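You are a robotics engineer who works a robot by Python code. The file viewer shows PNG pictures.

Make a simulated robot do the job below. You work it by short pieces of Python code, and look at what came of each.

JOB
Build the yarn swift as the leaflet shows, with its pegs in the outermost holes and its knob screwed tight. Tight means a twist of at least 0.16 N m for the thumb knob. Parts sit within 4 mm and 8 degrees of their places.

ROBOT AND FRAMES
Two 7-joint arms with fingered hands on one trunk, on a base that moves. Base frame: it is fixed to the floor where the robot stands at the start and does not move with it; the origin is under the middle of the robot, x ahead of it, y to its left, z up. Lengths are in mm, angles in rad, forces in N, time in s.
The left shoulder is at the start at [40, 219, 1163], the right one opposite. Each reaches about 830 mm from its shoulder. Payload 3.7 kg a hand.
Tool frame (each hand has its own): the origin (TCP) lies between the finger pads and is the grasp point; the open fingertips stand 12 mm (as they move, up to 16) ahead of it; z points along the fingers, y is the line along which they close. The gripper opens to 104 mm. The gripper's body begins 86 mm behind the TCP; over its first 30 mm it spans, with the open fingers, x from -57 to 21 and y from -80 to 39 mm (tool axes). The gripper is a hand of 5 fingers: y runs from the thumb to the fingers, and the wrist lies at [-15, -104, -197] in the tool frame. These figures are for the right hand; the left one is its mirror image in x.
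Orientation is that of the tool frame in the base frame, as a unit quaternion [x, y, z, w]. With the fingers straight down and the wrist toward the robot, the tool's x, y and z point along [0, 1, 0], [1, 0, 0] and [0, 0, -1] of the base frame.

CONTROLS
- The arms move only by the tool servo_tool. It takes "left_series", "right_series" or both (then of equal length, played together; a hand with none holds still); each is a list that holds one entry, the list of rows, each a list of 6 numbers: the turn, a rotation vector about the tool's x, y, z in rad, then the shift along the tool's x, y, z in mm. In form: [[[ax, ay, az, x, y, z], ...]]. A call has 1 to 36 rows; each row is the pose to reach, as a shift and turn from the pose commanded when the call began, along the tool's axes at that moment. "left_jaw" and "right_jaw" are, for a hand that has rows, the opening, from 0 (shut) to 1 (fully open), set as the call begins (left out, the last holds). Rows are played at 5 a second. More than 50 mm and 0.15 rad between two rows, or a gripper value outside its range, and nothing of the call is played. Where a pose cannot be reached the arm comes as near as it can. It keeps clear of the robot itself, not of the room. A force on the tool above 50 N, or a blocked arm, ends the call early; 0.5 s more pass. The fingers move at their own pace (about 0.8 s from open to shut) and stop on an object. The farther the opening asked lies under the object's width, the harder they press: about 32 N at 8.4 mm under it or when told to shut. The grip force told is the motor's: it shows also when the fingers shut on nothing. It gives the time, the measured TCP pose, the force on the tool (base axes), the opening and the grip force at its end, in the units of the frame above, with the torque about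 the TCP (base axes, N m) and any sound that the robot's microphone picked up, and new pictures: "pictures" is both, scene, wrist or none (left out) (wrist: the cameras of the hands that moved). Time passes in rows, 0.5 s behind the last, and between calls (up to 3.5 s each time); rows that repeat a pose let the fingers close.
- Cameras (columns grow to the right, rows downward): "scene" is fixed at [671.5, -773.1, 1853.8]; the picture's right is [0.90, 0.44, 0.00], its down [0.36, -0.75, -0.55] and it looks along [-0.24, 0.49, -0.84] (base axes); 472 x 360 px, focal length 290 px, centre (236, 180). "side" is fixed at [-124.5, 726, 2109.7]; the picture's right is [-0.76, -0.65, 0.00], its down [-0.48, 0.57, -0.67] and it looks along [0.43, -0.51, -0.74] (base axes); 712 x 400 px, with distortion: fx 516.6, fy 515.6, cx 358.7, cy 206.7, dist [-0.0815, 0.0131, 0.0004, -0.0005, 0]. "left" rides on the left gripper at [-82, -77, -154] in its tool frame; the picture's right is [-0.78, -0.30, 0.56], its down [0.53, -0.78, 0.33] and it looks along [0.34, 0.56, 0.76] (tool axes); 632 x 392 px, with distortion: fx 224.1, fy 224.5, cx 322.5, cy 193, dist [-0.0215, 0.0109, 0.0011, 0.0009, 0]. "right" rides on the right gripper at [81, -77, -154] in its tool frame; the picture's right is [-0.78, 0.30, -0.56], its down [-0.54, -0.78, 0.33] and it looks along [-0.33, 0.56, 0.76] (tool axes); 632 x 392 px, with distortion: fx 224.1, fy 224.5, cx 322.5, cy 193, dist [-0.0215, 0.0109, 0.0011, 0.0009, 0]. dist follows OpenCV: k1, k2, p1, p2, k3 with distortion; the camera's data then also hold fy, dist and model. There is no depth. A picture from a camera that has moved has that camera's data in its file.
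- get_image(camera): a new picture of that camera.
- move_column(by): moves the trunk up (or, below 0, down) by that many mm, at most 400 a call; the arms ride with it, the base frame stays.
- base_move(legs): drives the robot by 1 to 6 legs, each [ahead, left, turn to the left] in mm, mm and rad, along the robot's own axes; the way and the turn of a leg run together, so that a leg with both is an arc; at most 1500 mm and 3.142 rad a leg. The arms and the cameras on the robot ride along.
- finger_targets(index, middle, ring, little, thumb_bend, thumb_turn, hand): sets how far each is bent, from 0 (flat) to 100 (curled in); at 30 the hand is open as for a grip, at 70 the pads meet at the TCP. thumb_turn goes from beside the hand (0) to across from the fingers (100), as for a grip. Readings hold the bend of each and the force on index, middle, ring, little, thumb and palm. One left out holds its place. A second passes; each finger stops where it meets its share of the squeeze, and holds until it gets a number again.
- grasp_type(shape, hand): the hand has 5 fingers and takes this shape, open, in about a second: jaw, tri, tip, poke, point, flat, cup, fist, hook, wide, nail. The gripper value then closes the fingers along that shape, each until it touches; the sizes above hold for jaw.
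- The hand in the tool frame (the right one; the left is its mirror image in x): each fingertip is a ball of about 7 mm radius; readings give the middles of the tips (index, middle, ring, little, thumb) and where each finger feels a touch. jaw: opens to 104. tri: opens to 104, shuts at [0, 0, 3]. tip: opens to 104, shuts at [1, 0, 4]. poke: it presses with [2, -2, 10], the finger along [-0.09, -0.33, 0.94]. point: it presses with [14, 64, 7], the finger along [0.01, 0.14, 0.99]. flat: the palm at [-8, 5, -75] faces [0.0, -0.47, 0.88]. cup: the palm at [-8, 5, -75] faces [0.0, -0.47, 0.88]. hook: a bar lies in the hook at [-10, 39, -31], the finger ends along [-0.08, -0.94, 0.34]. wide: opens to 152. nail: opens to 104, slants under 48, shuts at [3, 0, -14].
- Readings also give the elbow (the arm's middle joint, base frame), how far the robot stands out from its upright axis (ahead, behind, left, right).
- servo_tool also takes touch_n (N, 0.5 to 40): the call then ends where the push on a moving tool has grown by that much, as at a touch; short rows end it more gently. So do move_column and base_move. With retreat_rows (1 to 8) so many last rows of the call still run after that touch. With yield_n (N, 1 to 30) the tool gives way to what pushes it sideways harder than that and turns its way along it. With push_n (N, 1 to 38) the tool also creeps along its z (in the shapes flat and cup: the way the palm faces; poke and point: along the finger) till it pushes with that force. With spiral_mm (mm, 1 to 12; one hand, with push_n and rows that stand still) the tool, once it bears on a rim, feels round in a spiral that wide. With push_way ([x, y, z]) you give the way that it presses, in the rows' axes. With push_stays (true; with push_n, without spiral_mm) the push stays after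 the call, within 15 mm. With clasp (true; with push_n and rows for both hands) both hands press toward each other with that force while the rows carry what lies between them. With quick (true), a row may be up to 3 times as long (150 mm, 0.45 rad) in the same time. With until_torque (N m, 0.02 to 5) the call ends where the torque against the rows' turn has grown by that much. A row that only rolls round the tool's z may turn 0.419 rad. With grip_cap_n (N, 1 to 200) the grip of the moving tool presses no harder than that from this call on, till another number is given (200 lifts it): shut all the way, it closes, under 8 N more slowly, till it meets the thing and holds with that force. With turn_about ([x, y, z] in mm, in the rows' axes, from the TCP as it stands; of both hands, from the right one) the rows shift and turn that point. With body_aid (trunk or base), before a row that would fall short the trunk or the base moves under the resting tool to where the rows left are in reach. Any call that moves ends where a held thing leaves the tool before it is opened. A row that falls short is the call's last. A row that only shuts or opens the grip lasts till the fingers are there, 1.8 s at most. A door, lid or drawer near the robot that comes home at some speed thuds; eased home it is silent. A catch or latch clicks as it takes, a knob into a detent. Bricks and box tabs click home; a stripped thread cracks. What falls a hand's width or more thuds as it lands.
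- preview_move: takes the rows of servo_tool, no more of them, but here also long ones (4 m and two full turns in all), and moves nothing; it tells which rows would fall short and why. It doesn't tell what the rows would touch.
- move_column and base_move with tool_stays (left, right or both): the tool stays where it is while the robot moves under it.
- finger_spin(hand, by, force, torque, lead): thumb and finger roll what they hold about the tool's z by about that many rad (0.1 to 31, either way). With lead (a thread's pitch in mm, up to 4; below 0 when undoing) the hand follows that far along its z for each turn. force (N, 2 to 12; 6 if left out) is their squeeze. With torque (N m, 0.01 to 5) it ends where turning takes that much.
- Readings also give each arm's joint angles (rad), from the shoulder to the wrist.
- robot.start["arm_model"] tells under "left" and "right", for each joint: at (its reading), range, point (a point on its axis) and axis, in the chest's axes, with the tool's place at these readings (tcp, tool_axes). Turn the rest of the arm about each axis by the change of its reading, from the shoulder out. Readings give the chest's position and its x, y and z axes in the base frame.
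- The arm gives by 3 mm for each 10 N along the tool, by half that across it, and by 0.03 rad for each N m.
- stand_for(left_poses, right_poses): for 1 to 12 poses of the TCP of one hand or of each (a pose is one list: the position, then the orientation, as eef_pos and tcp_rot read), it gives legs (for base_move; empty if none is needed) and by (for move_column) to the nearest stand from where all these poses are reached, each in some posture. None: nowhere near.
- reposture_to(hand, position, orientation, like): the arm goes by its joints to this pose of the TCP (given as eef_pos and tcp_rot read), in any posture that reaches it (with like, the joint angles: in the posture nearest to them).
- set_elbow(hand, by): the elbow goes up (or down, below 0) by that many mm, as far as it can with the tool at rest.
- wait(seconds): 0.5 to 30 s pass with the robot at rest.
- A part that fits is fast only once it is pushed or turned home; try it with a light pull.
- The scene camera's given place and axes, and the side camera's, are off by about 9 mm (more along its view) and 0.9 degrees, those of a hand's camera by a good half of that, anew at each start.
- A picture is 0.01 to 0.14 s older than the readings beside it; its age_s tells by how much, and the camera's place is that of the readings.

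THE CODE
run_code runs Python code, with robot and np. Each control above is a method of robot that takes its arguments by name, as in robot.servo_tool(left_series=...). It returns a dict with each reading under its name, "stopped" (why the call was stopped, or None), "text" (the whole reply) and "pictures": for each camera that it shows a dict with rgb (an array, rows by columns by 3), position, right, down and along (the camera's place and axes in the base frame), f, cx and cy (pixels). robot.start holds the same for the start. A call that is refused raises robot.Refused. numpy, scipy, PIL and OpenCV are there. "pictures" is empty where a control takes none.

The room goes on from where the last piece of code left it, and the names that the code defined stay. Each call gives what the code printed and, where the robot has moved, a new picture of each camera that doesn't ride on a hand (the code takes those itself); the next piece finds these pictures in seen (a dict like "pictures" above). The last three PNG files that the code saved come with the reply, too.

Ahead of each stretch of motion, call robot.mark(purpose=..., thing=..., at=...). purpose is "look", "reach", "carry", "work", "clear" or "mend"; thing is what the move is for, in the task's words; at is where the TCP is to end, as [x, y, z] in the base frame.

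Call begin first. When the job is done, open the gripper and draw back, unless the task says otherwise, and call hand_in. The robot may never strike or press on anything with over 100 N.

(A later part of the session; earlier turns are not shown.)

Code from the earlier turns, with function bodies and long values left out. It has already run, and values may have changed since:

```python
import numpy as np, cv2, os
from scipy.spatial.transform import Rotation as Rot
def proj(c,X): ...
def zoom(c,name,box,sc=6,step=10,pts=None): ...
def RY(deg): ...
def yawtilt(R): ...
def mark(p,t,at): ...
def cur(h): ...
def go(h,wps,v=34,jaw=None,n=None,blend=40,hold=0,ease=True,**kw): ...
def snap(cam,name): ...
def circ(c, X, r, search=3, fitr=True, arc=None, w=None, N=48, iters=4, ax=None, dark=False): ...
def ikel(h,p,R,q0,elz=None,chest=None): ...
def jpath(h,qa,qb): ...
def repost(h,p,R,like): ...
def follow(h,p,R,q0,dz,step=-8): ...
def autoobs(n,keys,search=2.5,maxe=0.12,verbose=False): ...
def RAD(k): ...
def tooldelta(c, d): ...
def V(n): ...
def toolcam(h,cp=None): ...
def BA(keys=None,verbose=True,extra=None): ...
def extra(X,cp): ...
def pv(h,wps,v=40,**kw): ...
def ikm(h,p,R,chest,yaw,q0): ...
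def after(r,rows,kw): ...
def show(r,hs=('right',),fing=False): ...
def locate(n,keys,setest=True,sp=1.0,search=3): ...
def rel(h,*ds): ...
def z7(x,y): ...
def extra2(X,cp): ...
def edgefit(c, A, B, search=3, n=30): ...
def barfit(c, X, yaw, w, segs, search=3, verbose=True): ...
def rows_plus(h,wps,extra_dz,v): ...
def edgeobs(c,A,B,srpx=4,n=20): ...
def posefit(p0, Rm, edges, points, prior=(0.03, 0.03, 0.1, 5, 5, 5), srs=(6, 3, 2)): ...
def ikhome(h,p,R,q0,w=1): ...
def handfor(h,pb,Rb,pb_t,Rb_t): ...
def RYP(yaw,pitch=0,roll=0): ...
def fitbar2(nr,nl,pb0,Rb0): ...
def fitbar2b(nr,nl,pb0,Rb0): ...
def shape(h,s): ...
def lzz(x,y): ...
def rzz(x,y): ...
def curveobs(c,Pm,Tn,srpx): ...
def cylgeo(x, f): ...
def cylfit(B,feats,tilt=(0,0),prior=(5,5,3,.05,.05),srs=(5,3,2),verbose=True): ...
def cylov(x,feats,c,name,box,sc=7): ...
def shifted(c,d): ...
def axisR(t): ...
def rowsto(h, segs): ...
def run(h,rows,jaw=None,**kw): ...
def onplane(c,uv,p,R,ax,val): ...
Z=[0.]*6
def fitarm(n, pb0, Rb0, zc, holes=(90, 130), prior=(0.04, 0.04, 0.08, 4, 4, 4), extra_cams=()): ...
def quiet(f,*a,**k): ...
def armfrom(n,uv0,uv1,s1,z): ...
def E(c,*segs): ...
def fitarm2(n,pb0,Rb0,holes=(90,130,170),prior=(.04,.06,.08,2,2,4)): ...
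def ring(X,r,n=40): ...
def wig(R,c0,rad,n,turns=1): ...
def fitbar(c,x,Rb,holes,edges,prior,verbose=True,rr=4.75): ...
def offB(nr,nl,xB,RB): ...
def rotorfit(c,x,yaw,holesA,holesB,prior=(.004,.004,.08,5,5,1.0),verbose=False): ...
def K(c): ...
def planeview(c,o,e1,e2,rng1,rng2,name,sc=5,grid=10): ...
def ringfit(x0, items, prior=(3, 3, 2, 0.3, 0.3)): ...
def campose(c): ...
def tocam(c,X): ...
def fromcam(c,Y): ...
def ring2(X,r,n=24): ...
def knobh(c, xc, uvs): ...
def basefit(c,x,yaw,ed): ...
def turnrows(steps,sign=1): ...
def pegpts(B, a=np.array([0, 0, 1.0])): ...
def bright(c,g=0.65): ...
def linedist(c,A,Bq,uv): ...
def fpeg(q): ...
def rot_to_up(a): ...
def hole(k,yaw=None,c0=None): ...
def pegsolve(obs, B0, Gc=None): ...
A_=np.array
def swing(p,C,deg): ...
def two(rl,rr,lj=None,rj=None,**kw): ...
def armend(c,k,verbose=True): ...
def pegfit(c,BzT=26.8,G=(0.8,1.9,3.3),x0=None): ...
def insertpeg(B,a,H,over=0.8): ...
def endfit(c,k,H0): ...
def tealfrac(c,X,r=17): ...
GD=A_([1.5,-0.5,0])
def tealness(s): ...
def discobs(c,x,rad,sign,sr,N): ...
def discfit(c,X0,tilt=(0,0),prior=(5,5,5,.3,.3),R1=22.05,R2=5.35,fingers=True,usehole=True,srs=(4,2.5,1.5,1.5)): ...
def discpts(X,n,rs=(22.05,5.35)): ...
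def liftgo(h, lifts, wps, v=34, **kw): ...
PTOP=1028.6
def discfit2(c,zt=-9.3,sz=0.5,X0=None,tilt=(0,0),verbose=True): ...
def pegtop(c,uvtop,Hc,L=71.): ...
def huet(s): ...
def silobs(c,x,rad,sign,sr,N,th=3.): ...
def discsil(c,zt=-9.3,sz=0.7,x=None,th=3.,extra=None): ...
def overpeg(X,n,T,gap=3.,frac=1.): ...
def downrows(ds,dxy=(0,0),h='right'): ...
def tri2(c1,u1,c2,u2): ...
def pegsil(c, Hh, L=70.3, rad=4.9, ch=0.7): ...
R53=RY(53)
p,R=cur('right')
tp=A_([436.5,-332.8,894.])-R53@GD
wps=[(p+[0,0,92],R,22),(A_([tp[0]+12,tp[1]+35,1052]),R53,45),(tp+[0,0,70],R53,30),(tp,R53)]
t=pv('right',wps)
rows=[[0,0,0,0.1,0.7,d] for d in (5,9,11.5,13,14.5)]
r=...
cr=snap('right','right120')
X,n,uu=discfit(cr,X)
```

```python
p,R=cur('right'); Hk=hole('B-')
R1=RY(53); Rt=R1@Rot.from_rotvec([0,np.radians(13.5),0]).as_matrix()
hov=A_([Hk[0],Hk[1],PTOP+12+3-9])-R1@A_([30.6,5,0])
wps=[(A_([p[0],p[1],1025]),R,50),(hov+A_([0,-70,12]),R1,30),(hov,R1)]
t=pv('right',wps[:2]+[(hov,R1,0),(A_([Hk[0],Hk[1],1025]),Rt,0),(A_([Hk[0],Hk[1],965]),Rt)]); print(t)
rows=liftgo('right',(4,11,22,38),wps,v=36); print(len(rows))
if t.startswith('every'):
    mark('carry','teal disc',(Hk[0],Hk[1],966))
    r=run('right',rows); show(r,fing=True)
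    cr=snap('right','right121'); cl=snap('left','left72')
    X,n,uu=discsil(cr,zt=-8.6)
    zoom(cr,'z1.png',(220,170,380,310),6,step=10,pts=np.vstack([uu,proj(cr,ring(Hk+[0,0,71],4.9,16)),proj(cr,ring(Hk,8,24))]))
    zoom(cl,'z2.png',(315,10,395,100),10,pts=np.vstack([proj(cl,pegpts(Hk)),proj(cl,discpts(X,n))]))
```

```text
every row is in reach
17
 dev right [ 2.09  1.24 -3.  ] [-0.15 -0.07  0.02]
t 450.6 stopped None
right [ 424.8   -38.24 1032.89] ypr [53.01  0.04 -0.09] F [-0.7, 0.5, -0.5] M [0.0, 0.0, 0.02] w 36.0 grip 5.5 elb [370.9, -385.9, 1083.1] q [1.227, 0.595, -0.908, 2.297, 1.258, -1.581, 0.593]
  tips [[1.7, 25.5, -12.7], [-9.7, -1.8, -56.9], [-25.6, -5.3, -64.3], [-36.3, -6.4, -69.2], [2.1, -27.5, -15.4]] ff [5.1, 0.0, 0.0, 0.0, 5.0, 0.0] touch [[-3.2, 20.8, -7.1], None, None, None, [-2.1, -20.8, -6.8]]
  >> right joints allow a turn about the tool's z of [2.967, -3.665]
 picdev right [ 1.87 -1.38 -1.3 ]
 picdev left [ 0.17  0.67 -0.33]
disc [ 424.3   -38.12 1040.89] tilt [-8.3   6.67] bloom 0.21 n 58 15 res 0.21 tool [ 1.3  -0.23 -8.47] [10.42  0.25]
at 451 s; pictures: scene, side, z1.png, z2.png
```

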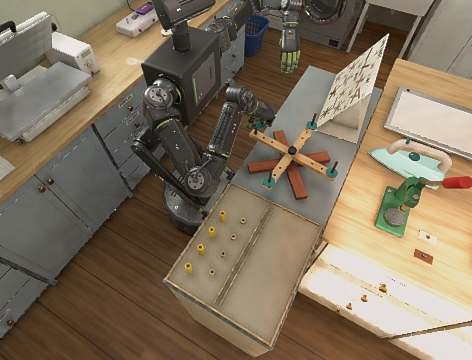

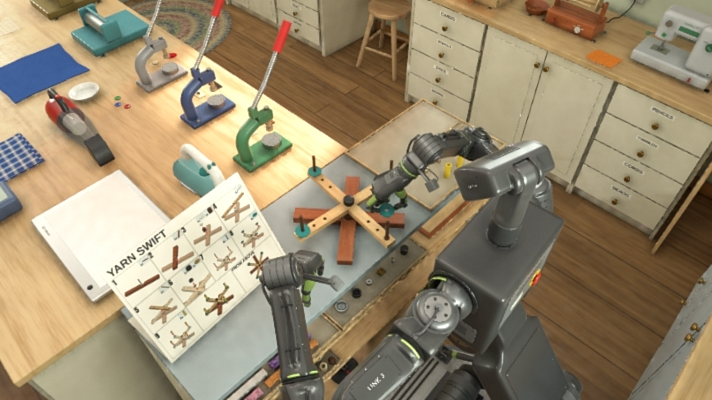

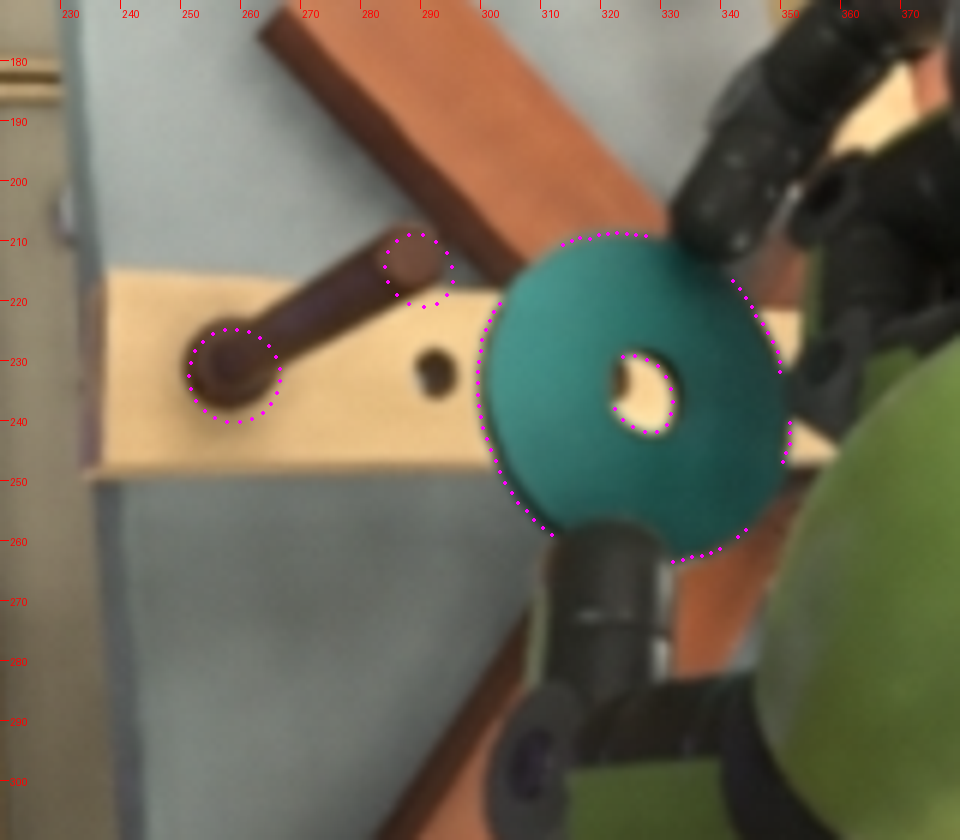

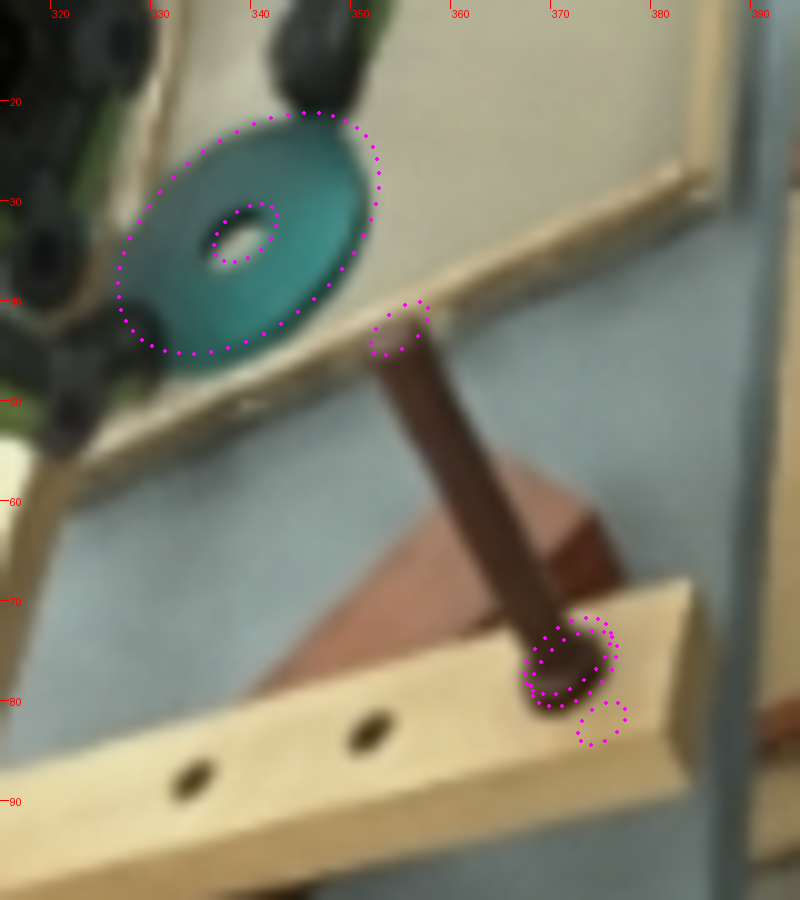

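```python
oL=A_([338.3,33.6])-proj(cl,X)[0]
T,e=tri2(cr,(288.5,212.8),cl,A_([354.3,43.4])-oL); print(oL,T,e)
p1,R1=overpeg(X,n,T+[-0.5,0.1,0],gap=2.5)
print(p1,yawtilt(R1))
rows=rowsto('right',[(p1+[0,0,5],R1,4),(p1,R1,2)])
if 1026<T[2]<1031:
    r=run('right',rows,touch_n=2); show(r,fing=True)
    cr=snap('right','right122'); cl=snap('left','left73')
    X,n,uu=discsil(cr,zt=-8.5,x=np.r_[cur('right')[0]+[0,0,8.5],0,0,0])
    zoom(cr,'z1.png',(312,220,342,250),30,step=2,pts=np.vstack([proj(cr,discpts(X,n,(5.35,))),proj(cr,ring(T,4.9,16))]))
    zoom(cl,'z2.png',(335,22,375,62),22,step=2,pts=np.vstack([proj(cl,discpts(X,n))]))
    zoom(V('left72'),'z3.png',(335,22,375,62),22,step=2)
    for c in(cr,cl): print(proj(c,X),[(proj(c,X+d)-proj(c,X))[0] for d in np.eye(3)])
```

```text
[-1.24  0.3 ] [ 401.07  -14.69 1029.05] 0.17206440966122466
[ 400.52  -14.23 1025.99] [52.98 -0.25 10.48]
 dev right [-0.72  1.03  0.51] [-0.06  0.29 -0.25]
t 453.5 stopped None
right [ 400.31  -13.93 1026.14] ypr [52.89 -0.17 10.55] F [0.3, 1.2, -0.3] M [0.0, -0.03, 0.04] w 36.0 grip 4.9 elb [367.0, -380.3, 1062.9] q [1.168, 0.576, -0.895, 2.297, 1.323, -1.506, 0.684]
  tips [[1.1, 25.3, -13.3], [-9.7, -1.8, -56.9], [-25.6, -5.3, -64.3], [-36.3, -6.4, -69.2], [2.5, -26.1, -15.6]] ff [5.2, 0.0, 0.1, 0.0, 5.1, 0.1] touch [[-3.3, 22.1, -7.4], None, None, None, [-2.4, -20.9, -6.6]]
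  >> right joints allow a turn about the tool's z of [2.967, -3.665]
 picdev right [ 1.1  -1.87 -0.23]
 picdev left [ 0.18  0.9  -0.4 ]
disc [ 401.28  -14.   1034.51] tilt [0.74 2.34] bloom 0.11 n 57 6 res 0.14 tool [ 1.19  0.73 -8.35] [11.29  2.41]
[[327.82 234.06]] [array([ 1.09, -0.24]), array([-0.37, -1.23]), array([ 0.55, -0.35])]
[[353.7   40.38]] [array([-0.6 ,  0.31]), array([-0.04,  0.46]), array([-0.29, -0.57])]
at 454 s; pictures: scene, side, z1.png, z2.png, z3.png
```

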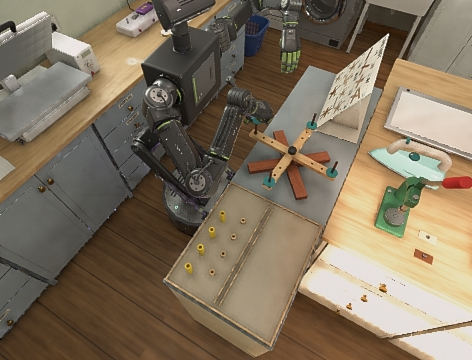

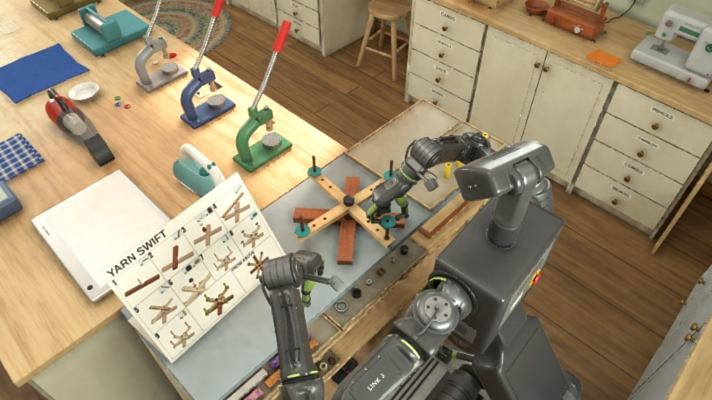

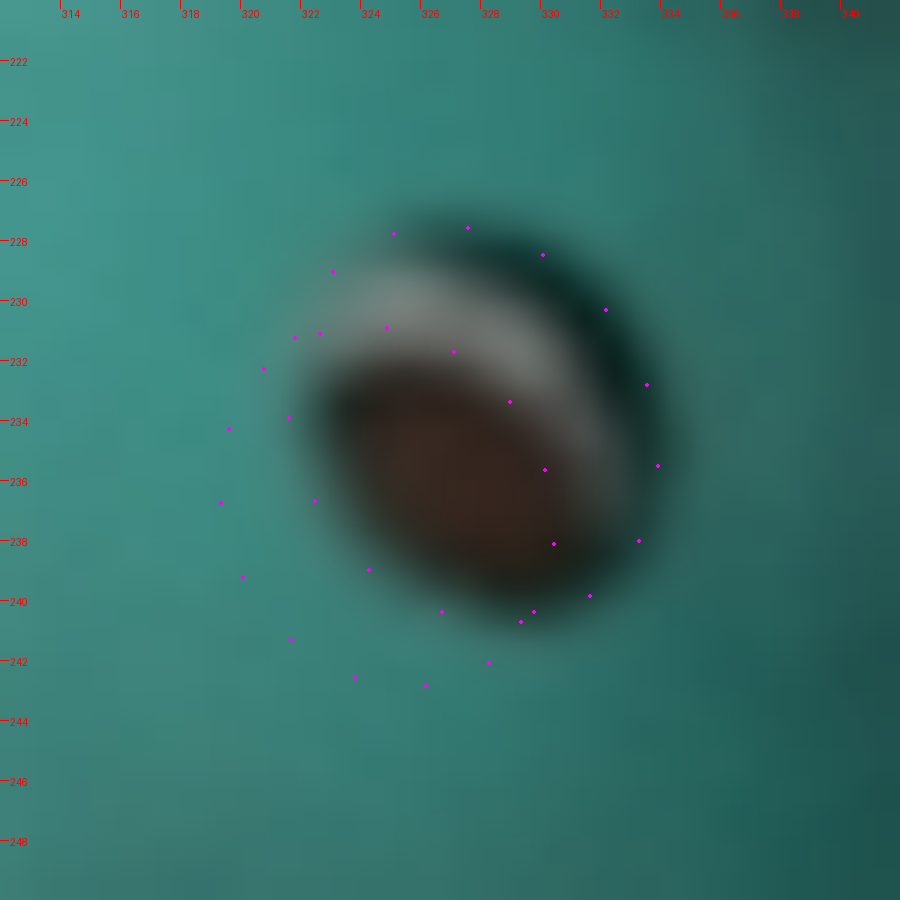

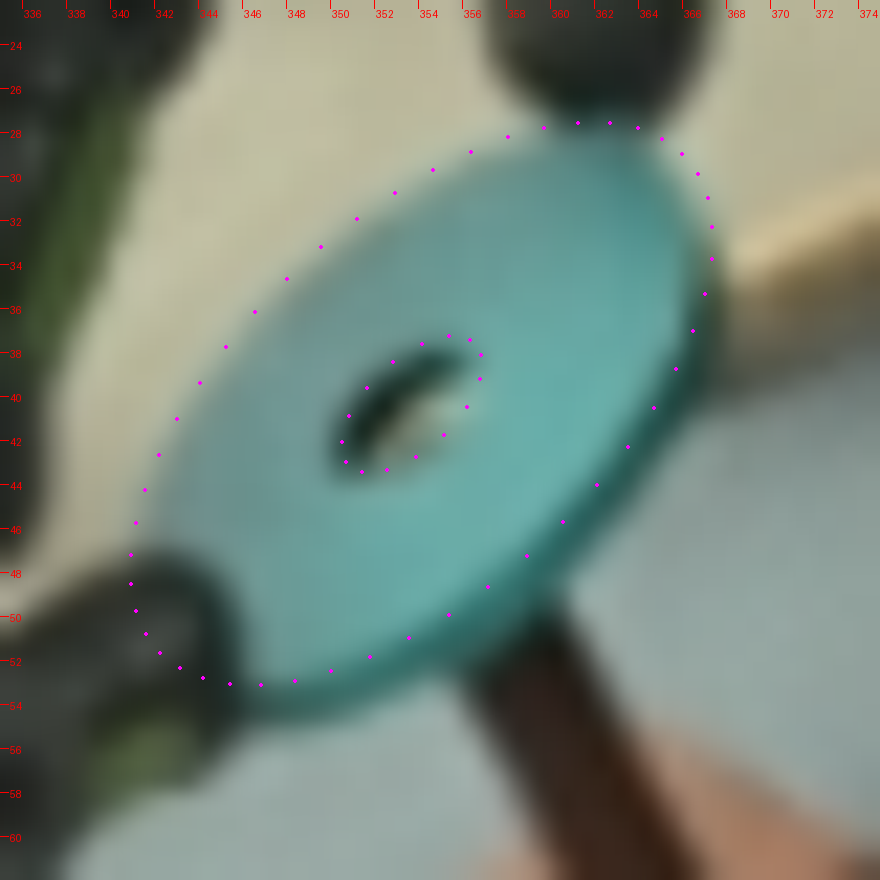

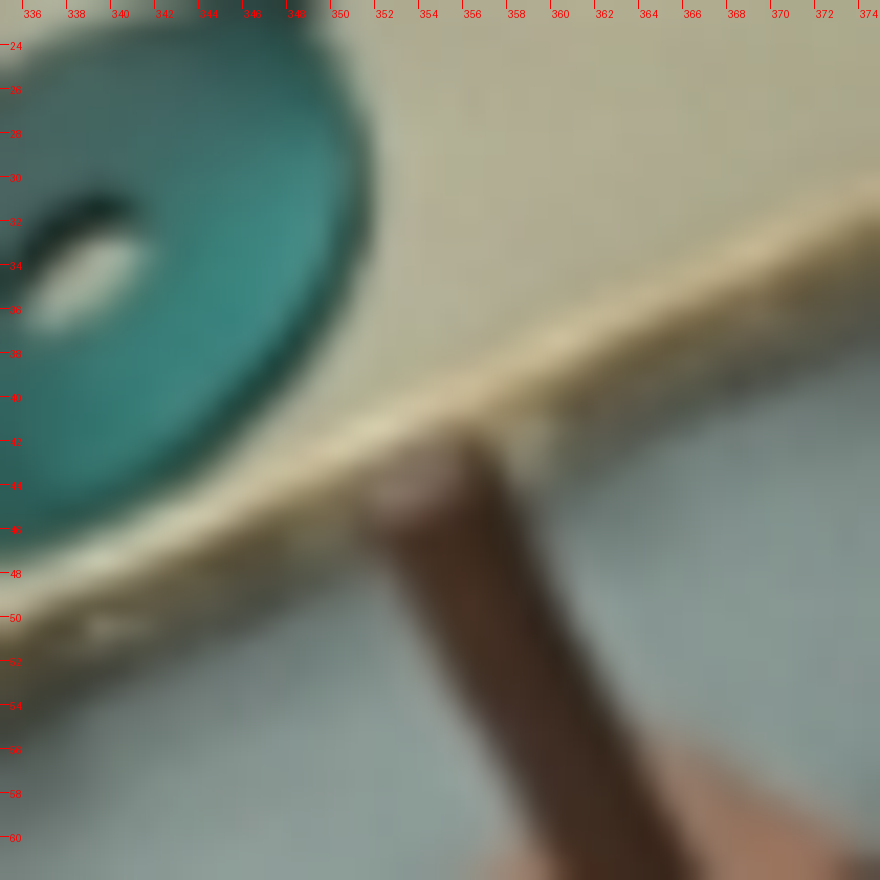

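```python
rows=downrows((0.2,1.3,2.8,4.3,5.8,7.3,9.8,14.5,23,34,45,54,59.5),(0.65,-1.0))
r=run('right',rows,touch_n=2.0); show(r,fing=True)
cr=snap('right','right123'); cl=snap('left','left74')
zoom(cr,'z1.png',(260,175,400,290),7,step=10)
zoom(cl,'z2.png',(315,10,395,100),10)
```

```text
dev right [-0.31  0.45 -0.58] [ 0.02  0.14 -0.13]
t 457.3 stopped None
right [401.13 -15.24 966.44] ypr [52.81 -0.08 10.6 ] F [0.4, -0.2, 0.9] M [0.01, 0.01, 0.02] w 36.0 grip 4.8 elb [342.4, -393.0, 1030.0] q [1.016, 0.627, -0.976, 2.318, 1.166, -1.405, 0.618]
  tips [[2.2, 25.9, -12.8], [-9.7, -1.8, -56.9], [-25.6, -5.3, -64.3], [-36.3, -6.4, -69.2], [0.5, -26.3, -15.8]] ff [5.2, 0.1, 0.0, 0.1, 5.2, 0.0] touch [[-3.4, 21.8, -7.1], None, None, None, [-3.4, -20.7, -6.7]]
  >> right joints allow a turn about the tool's z of [2.967, -3.665]
 picdev right [-0.21 -1.97  0.36]
 picdev left [ 0.16  0.86 -0.29]
at 457 s; pictures: scene, side, z1.png, z2.png
```

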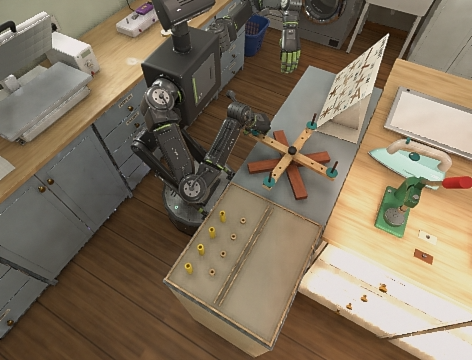

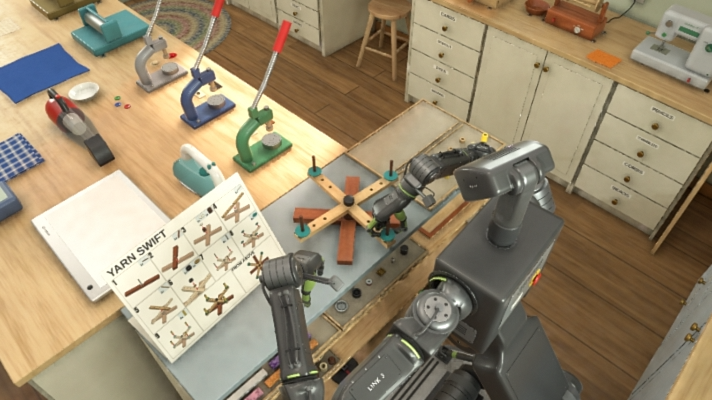

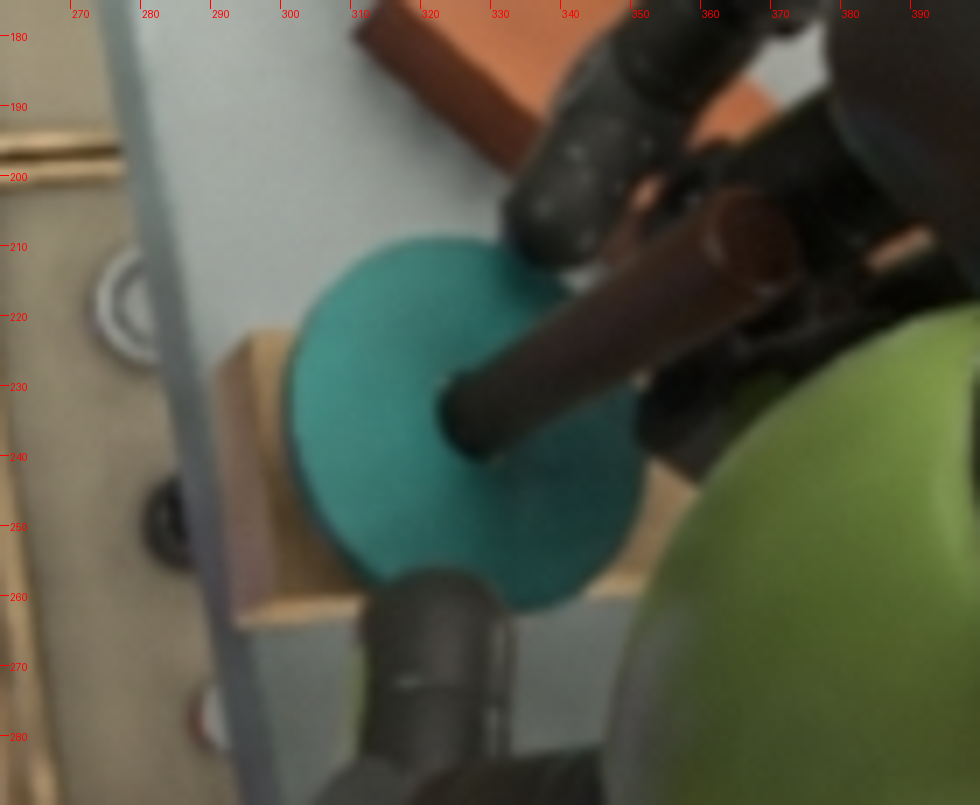

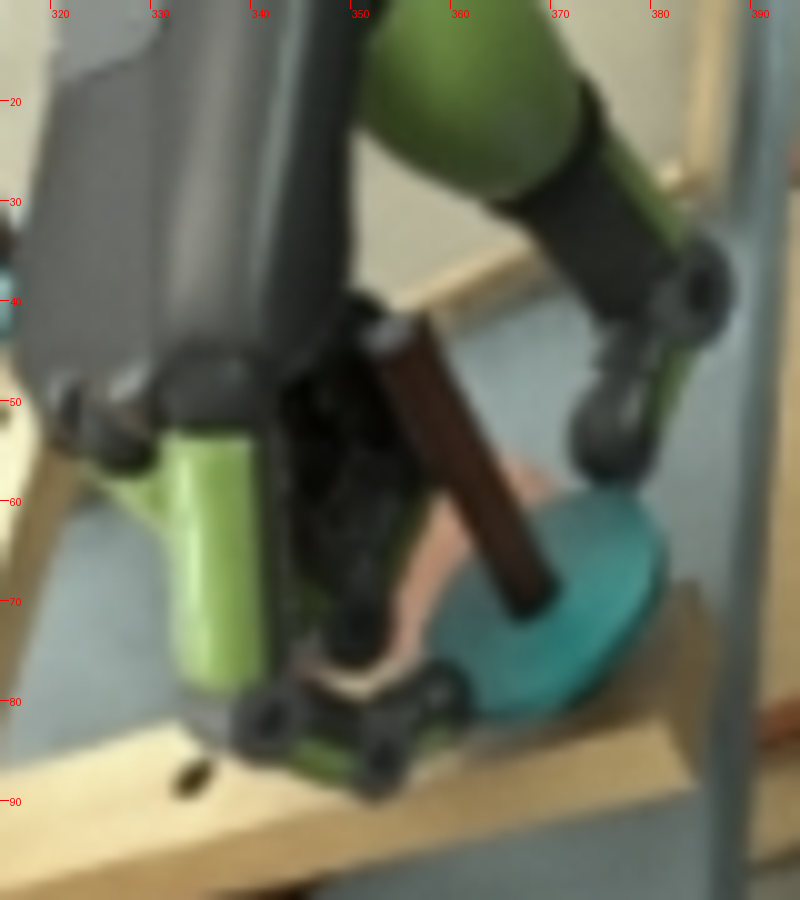

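```python
p,R=cur('right')
mark('clear','teal disc',p+[0,0,80])
r=run('right',[Z]*2,jaw=0.46)
cl=snap('left','left75'); zoom(cl,'z2.png',(315,10,395,100),10)
p,R=cur('right')
SL=[A_([443.3,-391.8]),A_([438.8,-461.7]),A_([434.7,-531.7]),A_([430.5,-602.])]
print(robot.start['arm_model']['right'].keys() if isinstance(robot.start['arm_model']['right'],dict) else '')
am=robot.start['arm_model']['right']
try: print([j['range'] for j in am['joints']])
except Exception as e: print(str(am)[:600])
for yw in(25,35,45,60):
    R1=RY(yw)
    wps=[(p+[0,0,92],R,22),(np.r_[SL[0],1010],RY(35),0),(np.r_[SL[0],934],RY(35),0),(np.r_[SL[0],1070],RY(35),40),(hole('B-')+[0,-60,140],R1,30),(hole('B-')+[0,0,130],R1,0),(hole('B-')+[0,0,52],R1)]
    print(yw,pv('right',wps,v=60))
```

```text
dev right [-0.39  0.82 -0.51] [ 0.05  0.05 -0.07]
 picdev left [ 0.14  0.92 -0.38]
dict_keys(['at', 'range', 'point', 'axis', 'slides', 'tcp', 'tool_axes'])
{'at': [-0.36338, 1.40255, 1.26379, 2.25776, 1.65911, -1.81951, 0.54262], 'range': [[-1.15192, 2.96706], [-0.40143, 2.56563], [-2.56563, 2.56563], [0.03491, 2.51327], [-2.86234, 2.86234], [-2.00713, 2.00713], [-3.00197, 3.00197]], 'point': [[38.8, -148.1, 0.9], [38.8, -216.7, 1.1], [33.1, -310.5, -13.6], [32.2, -532.6, -32.5], [87.3, -502.7, 40.1], [189.5, -402.5, 178.4], [222.7, -402.6, 134.5]], 'axis': [[0.0, -1.0, 0.0021], [-0.9351, 0.0008, 0.3545], [-0.0594, -0.9862, -0.1544], [-0.7857, -0.0493, 0.6166], [0.5137, 0.5034, 0.6948], [0.4125, -0.855, 0.3144], [0.6027, -0.0027, -0.798]], 'slide
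25 every row is in reach
35 every row is in reach
45 every row is in reach
60 every row is in reach
at 459 s; pictures: scene, side, z2.png
```

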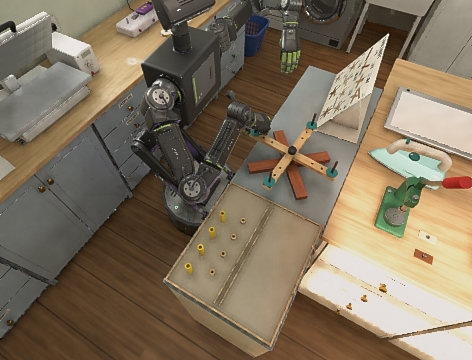

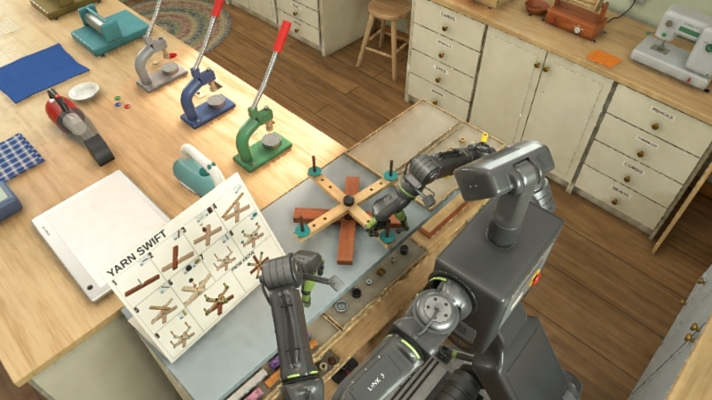

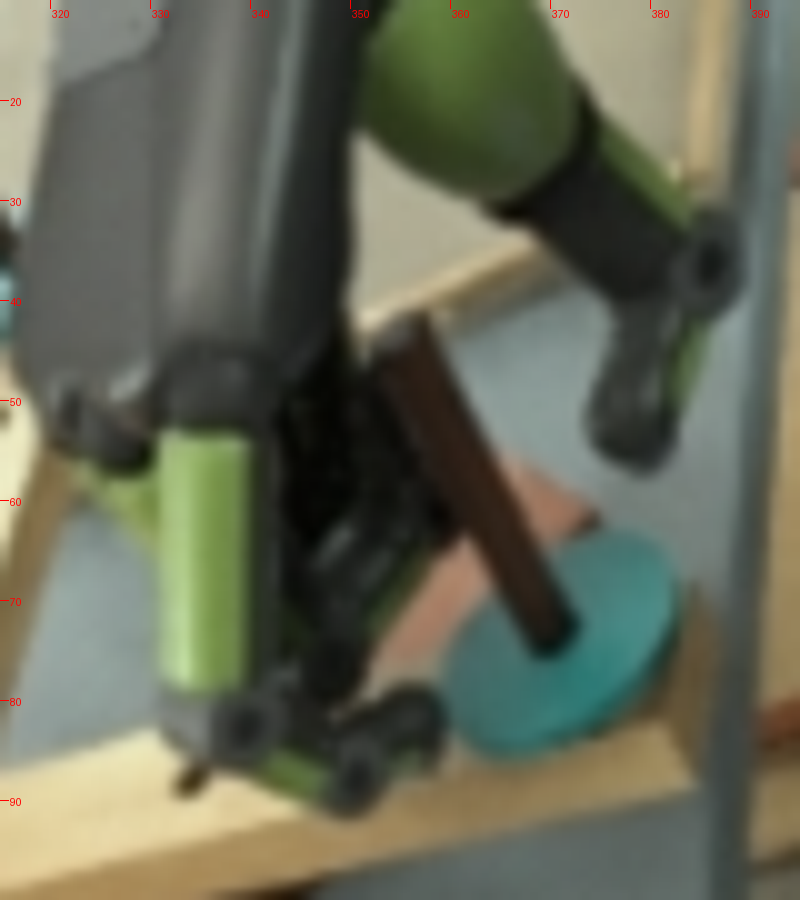

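```python
R35=RY(35); GS=A_([-0.3,1.0,0])
tp=np.r_[SL[0],934.]-R35@GS
mark('reach','yellow sleeve',tp)
wps=[(p+[0,0,92],R,22),(tp+[0,0,70],R35)]
r=go('right',wps,v=38); show(r)
shape('right','tri')
cr=snap('right','right124'); cl=snap('left','left76')
Xs,rs,e=circ(cr,np.r_[SL[0],943.6],5.55,2.5); print(Xs,rs,e)
zoom(cr,'z1.png',(220,170,380,330),6,pts=np.vstack([proj(cr,ring(Xs,10,24)),proj(cr,ring(Xs,rs,16)),proj(cr,ring(Xs-[0,0,55.2],10,24))]))
zoom(cl,'z2.png',(200,0,420,170),4)
```

```text
dev right [-1.51  1.03 -0.7 ] [ 0.15 -0.21 -0.03]
t 462.5 stopped None
right [ 441.56 -391.61 1003.65] ypr [34.99 -0.14  0.  ] F [0.1, 0.0, -0.5] M [0.01, -0.02, 0.01] w 48.7 grip 0.1 elb [79.9, -529.0, 1222.7] q [0.689, 1.829, -0.702, 2.039, 1.997, -0.874, -0.415]
  >> right joints allow a turn about the tool's z of [1.222, -2.967]
 picdev right [-0.22 -1.1  -0.24]
 picdev left [-0.26 -2.35  0.87]
[ 444.77 -391.79  943.6 ] 5.234758028026813 0.04124000796944105
at 464 s; pictures: scene, side, z1.png, z2.png
```

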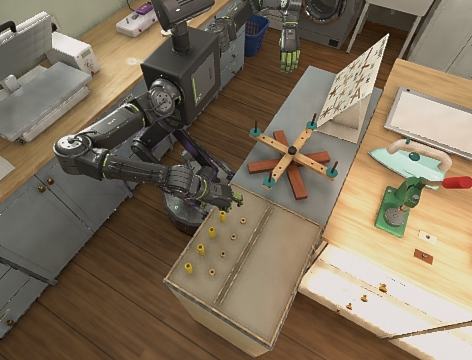

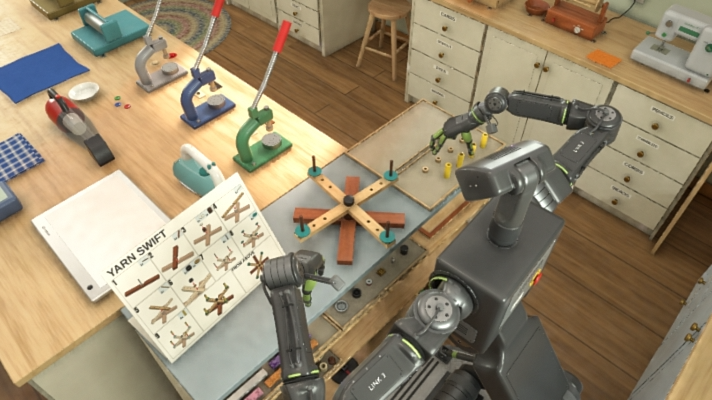

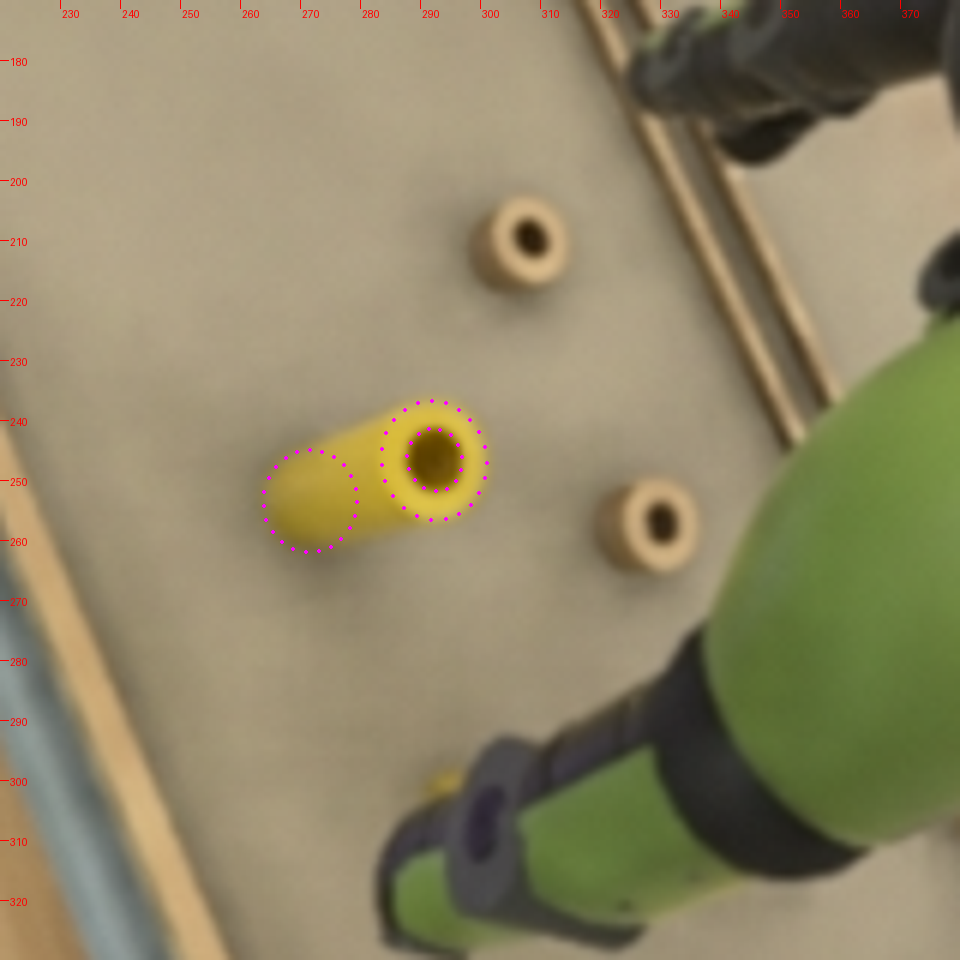

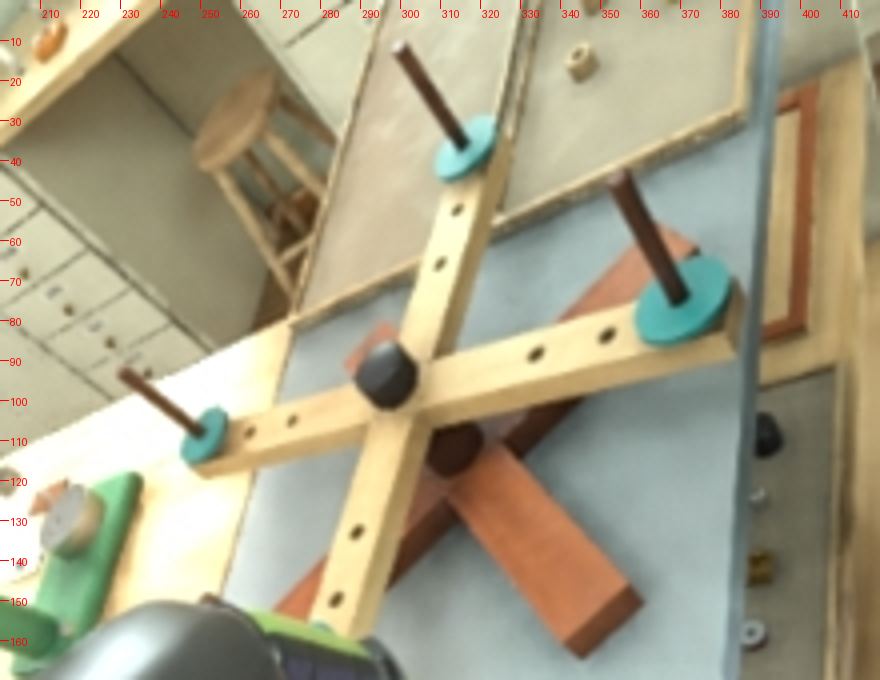

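```python
tp=A_([Xs[0]-0.5,Xs[1],934.])-R35@GS
r=go('right',[(tp,R35)],v=22,jaw=0.33); show(r,fing=True)
cr=snap('right','right125')
p,R=cur('right')
Xs,rs,e=circ(cr,np.r_[Xs[:2],943.6],5.3,2.5); print(Xs,rs,e,R.T@(Xs-p))
zoom(cr,'z1.png',(270,190,370,290),9,pts=np.vstack([proj(cr,ring(Xs,10,24)),proj(cr,ring(Xs,rs,16)),proj(cr,ring(Xs-[0,0,55.2],10,24))]))
```

```text
dev right [ 1.22  0.12 -0.8 ] [ 0.2  -0.11 -0.03]
t 468.2 stopped None
right [ 443.61 -392.08  933.79] ypr [34.99 -0.08  0.04] F [0.6, 0.8, 0.2] M [0.01, -0.01, -0.02] w 35.2 grip 0.1 elb [90.6, -535.1, 1208.6] q [0.614, 1.773, -0.845, 2.028, 1.906, -0.695, -0.459]
  tips [[8.9, 24.3, 3.6], [-9.0, 24.3, 4.2], [-25.0, -6.7, -54.6], [-36.7, -7.9, -61.6], [0.1, -25.3, 2.8]] ff [0.0, 0.1, 0.0, 0.1, 0.0, 0.0] touch None
  >> right joints allow a turn about the tool's z of [1.745, -2.967]
 picdev right [ 1.37 -2.19  1.32]
[ 443.83 -391.62  943.6 ] 5.354179765461753 0.06728332907293469 [ 0.8   0.49 -9.53]
at 468 s; pictures: scene, side, z1.png
```

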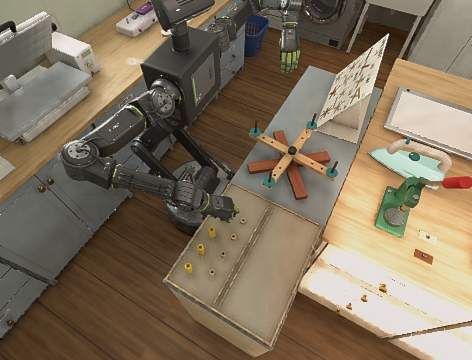

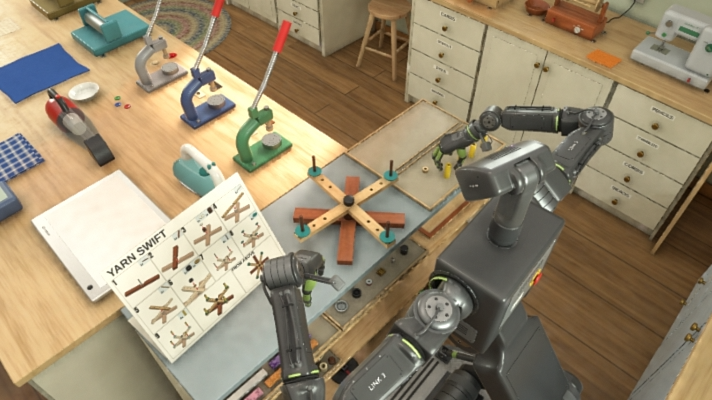

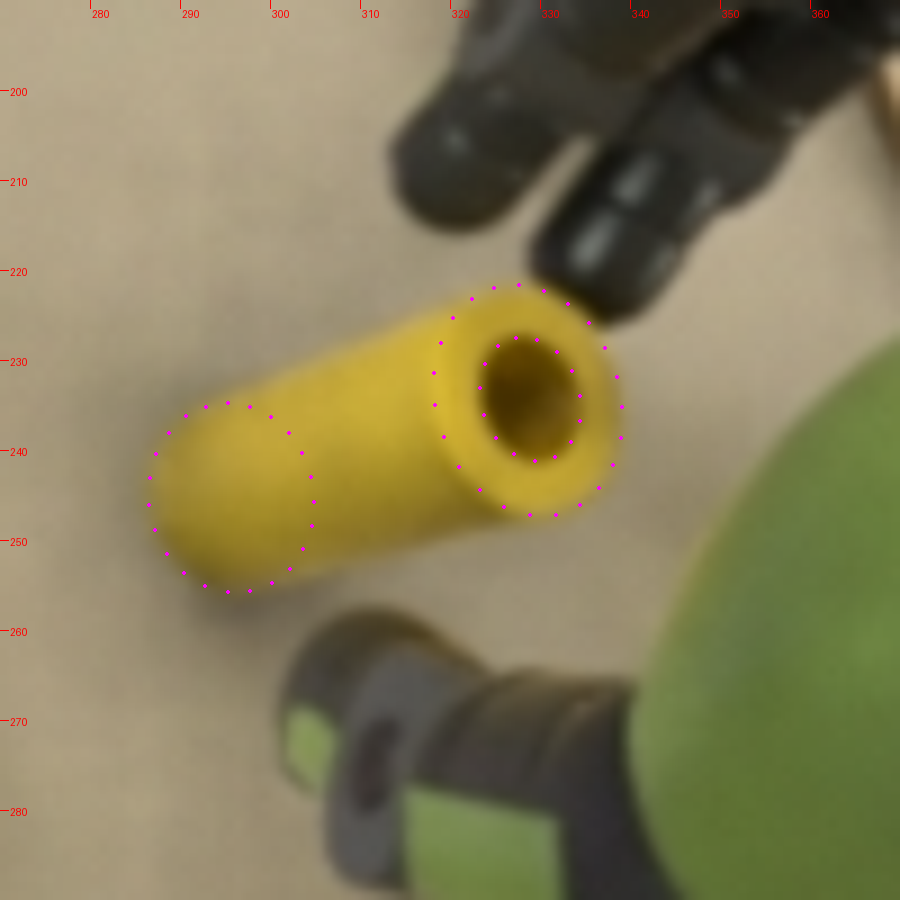

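```python
r=run('right',[[0,0,0,0.6,-0.2,0]]*4,jaw=0.1,grip_cap_n=5); show(r,fing=True)
cr=snap('right','right126')
p,R=cur('right')
Xs,rs,e=circ(cr,np.r_[Xs[:2],943.6],5.3,2.5); print(Xs,rs,e,R.T@(Xs-p))
zoom(cr,'z1.png',(270,190,370,290),9,pts=np.vstack([proj(cr,ring(Xs,10,24)),proj(cr,ring(Xs,rs,16)),proj(cr,ring(Xs-[0,0,55.2],10,24))]))
```

```text
dev right [ 0.61  0.67 -0.16] [ 0.1  -0.15 -0.03]
t 470.0 stopped None
right [ 443.5  -392.05  934.03] ypr [35.   -0.12  0.01] F [0.0, -0.6, 0.1] M [-0.01, 0.0, 0.02] w 17.0 grip 5.1 elb [93.1, -531.9, 1210.6] q [0.614, 1.775, -0.845, 2.033, 1.902, -0.693, -0.452]
  tips [[7.8, 13.9, 2.5], [-9.7, 14.8, 4.1], [-25.1, -5.6, -63.2], [-35.3, -6.1, -69.3], [0.9, -14.5, 2.5]] ff [1.1, 2.0, 0.0, 0.0, 2.9, 0.1] touch [[5.4, 8.3, 3.0], [-7.1, 10.0, 3.0], None, None, [-1.3, -8.5, 3.5]]
  >> right_mean force [0.23, -0.13, 0.11]
  >> right joints allow a turn about the tool's z of [1.745, -2.967]
 picdev right [ 0.25 -1.53 -0.16]
[ 446.58 -391.62  943.6 ] 5.247034393271337 0.10238348807182175 [-1.19  2.89 -9.58]
at 470 s; pictures: scene, side, z1.png
```

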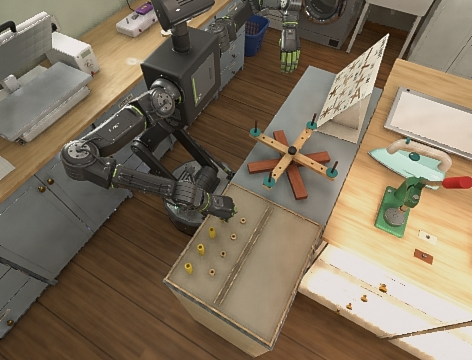

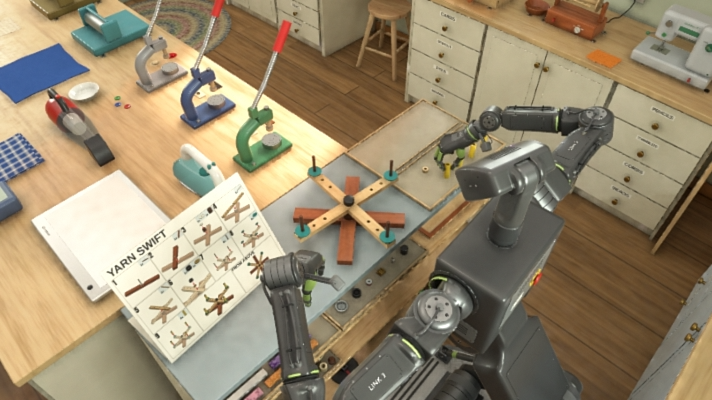

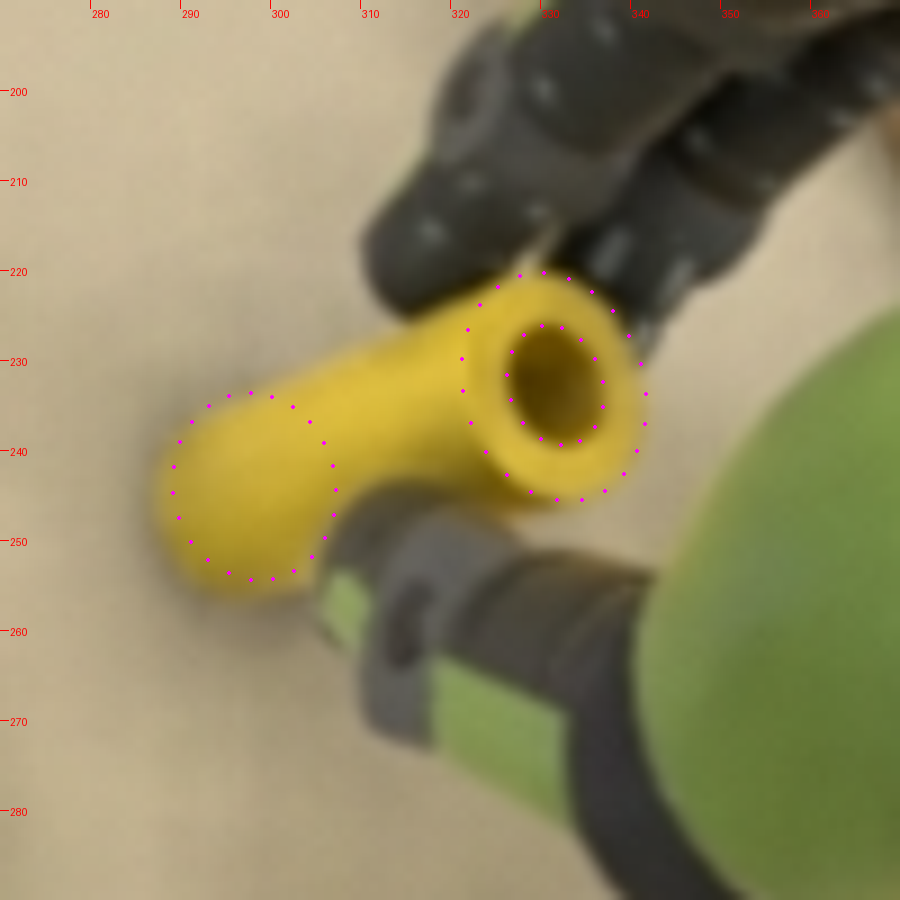

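```python
p,R=cur('right'); Hk=A_([401.3,-15.0,957.6])
R1=RY(45)
hov=A_([Hk[0],Hk[1],PTOP+9+45.6])-R1@A_([24,4,0])
wps=[(A_([p[0],p[1],1060]),R,55),(hov+A_([0,-70,8]),R1,30),(hov,R1)]
rows=liftgo('right',(4,11,22,38),wps,v=36); print(len(rows))
t=robot.preview_move(right_series=[rows])['text'].split('\n')[0]; print(t)
if t.startswith('every'):
    mark('carry','yellow sleeve',(Hk[0],Hk[1],1009))
    r=run('right',rows); show(r,fing=True)
    cr=snap('right','right127'); cl=snap('left','left77')
    zoom(cr,'z1.png',(230,190,360,290),7,step=10,pts=np.vstack([proj(cr,ring(Hk+[0,0,71],4.9,16)),proj(cr,ring(Hk+[0,0,6],22,24))]))
    zoom(cl,'z2.png',(305,0,395,100),10,pts=np.vstack([proj(cl,pegpts(Hk))]))
```

```text
19
every row is in reach
 dev right [0.86 1.4  0.3 ] [-0.15 -0.06  0.18]
t 474.9 stopped None
right [ 415.87  -34.11 1083.35] ypr [45.1   0.03 -0.08] F [0.5, 0.4, -0.7] M [0.0, 0.03, -0.03] w 16.0 grip 5.0 elb [391.4, -361.9, 1127.9] q [1.407, 0.529, -0.894, 2.292, 1.337, -1.705, 0.826]
  tips [[7.8, 13.9, 2.5], [-8.8, 13.5, 4.2], [-24.8, -4.9, -63.7], [-35.3, -6.1, -69.3], [-0.2, -13.2, 2.8]] ff [0.8, 2.5, 0.0, 0.1, 3.1, 0.0] touch [[4.5, 9.2, 3.2], [-7.1, 10.4, 3.3], None, None, [-2.1, -8.3, 3.4]]
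  >> right joints allow a turn about the tool's z of [2.967, -3.665]
 picdev right [ 0.59 -1.82 -1.2 ]
 picdev left [-0.07  0.14 -1.1 ]
at 475 s; pictures: scene, side, z1.png, z2.png
```

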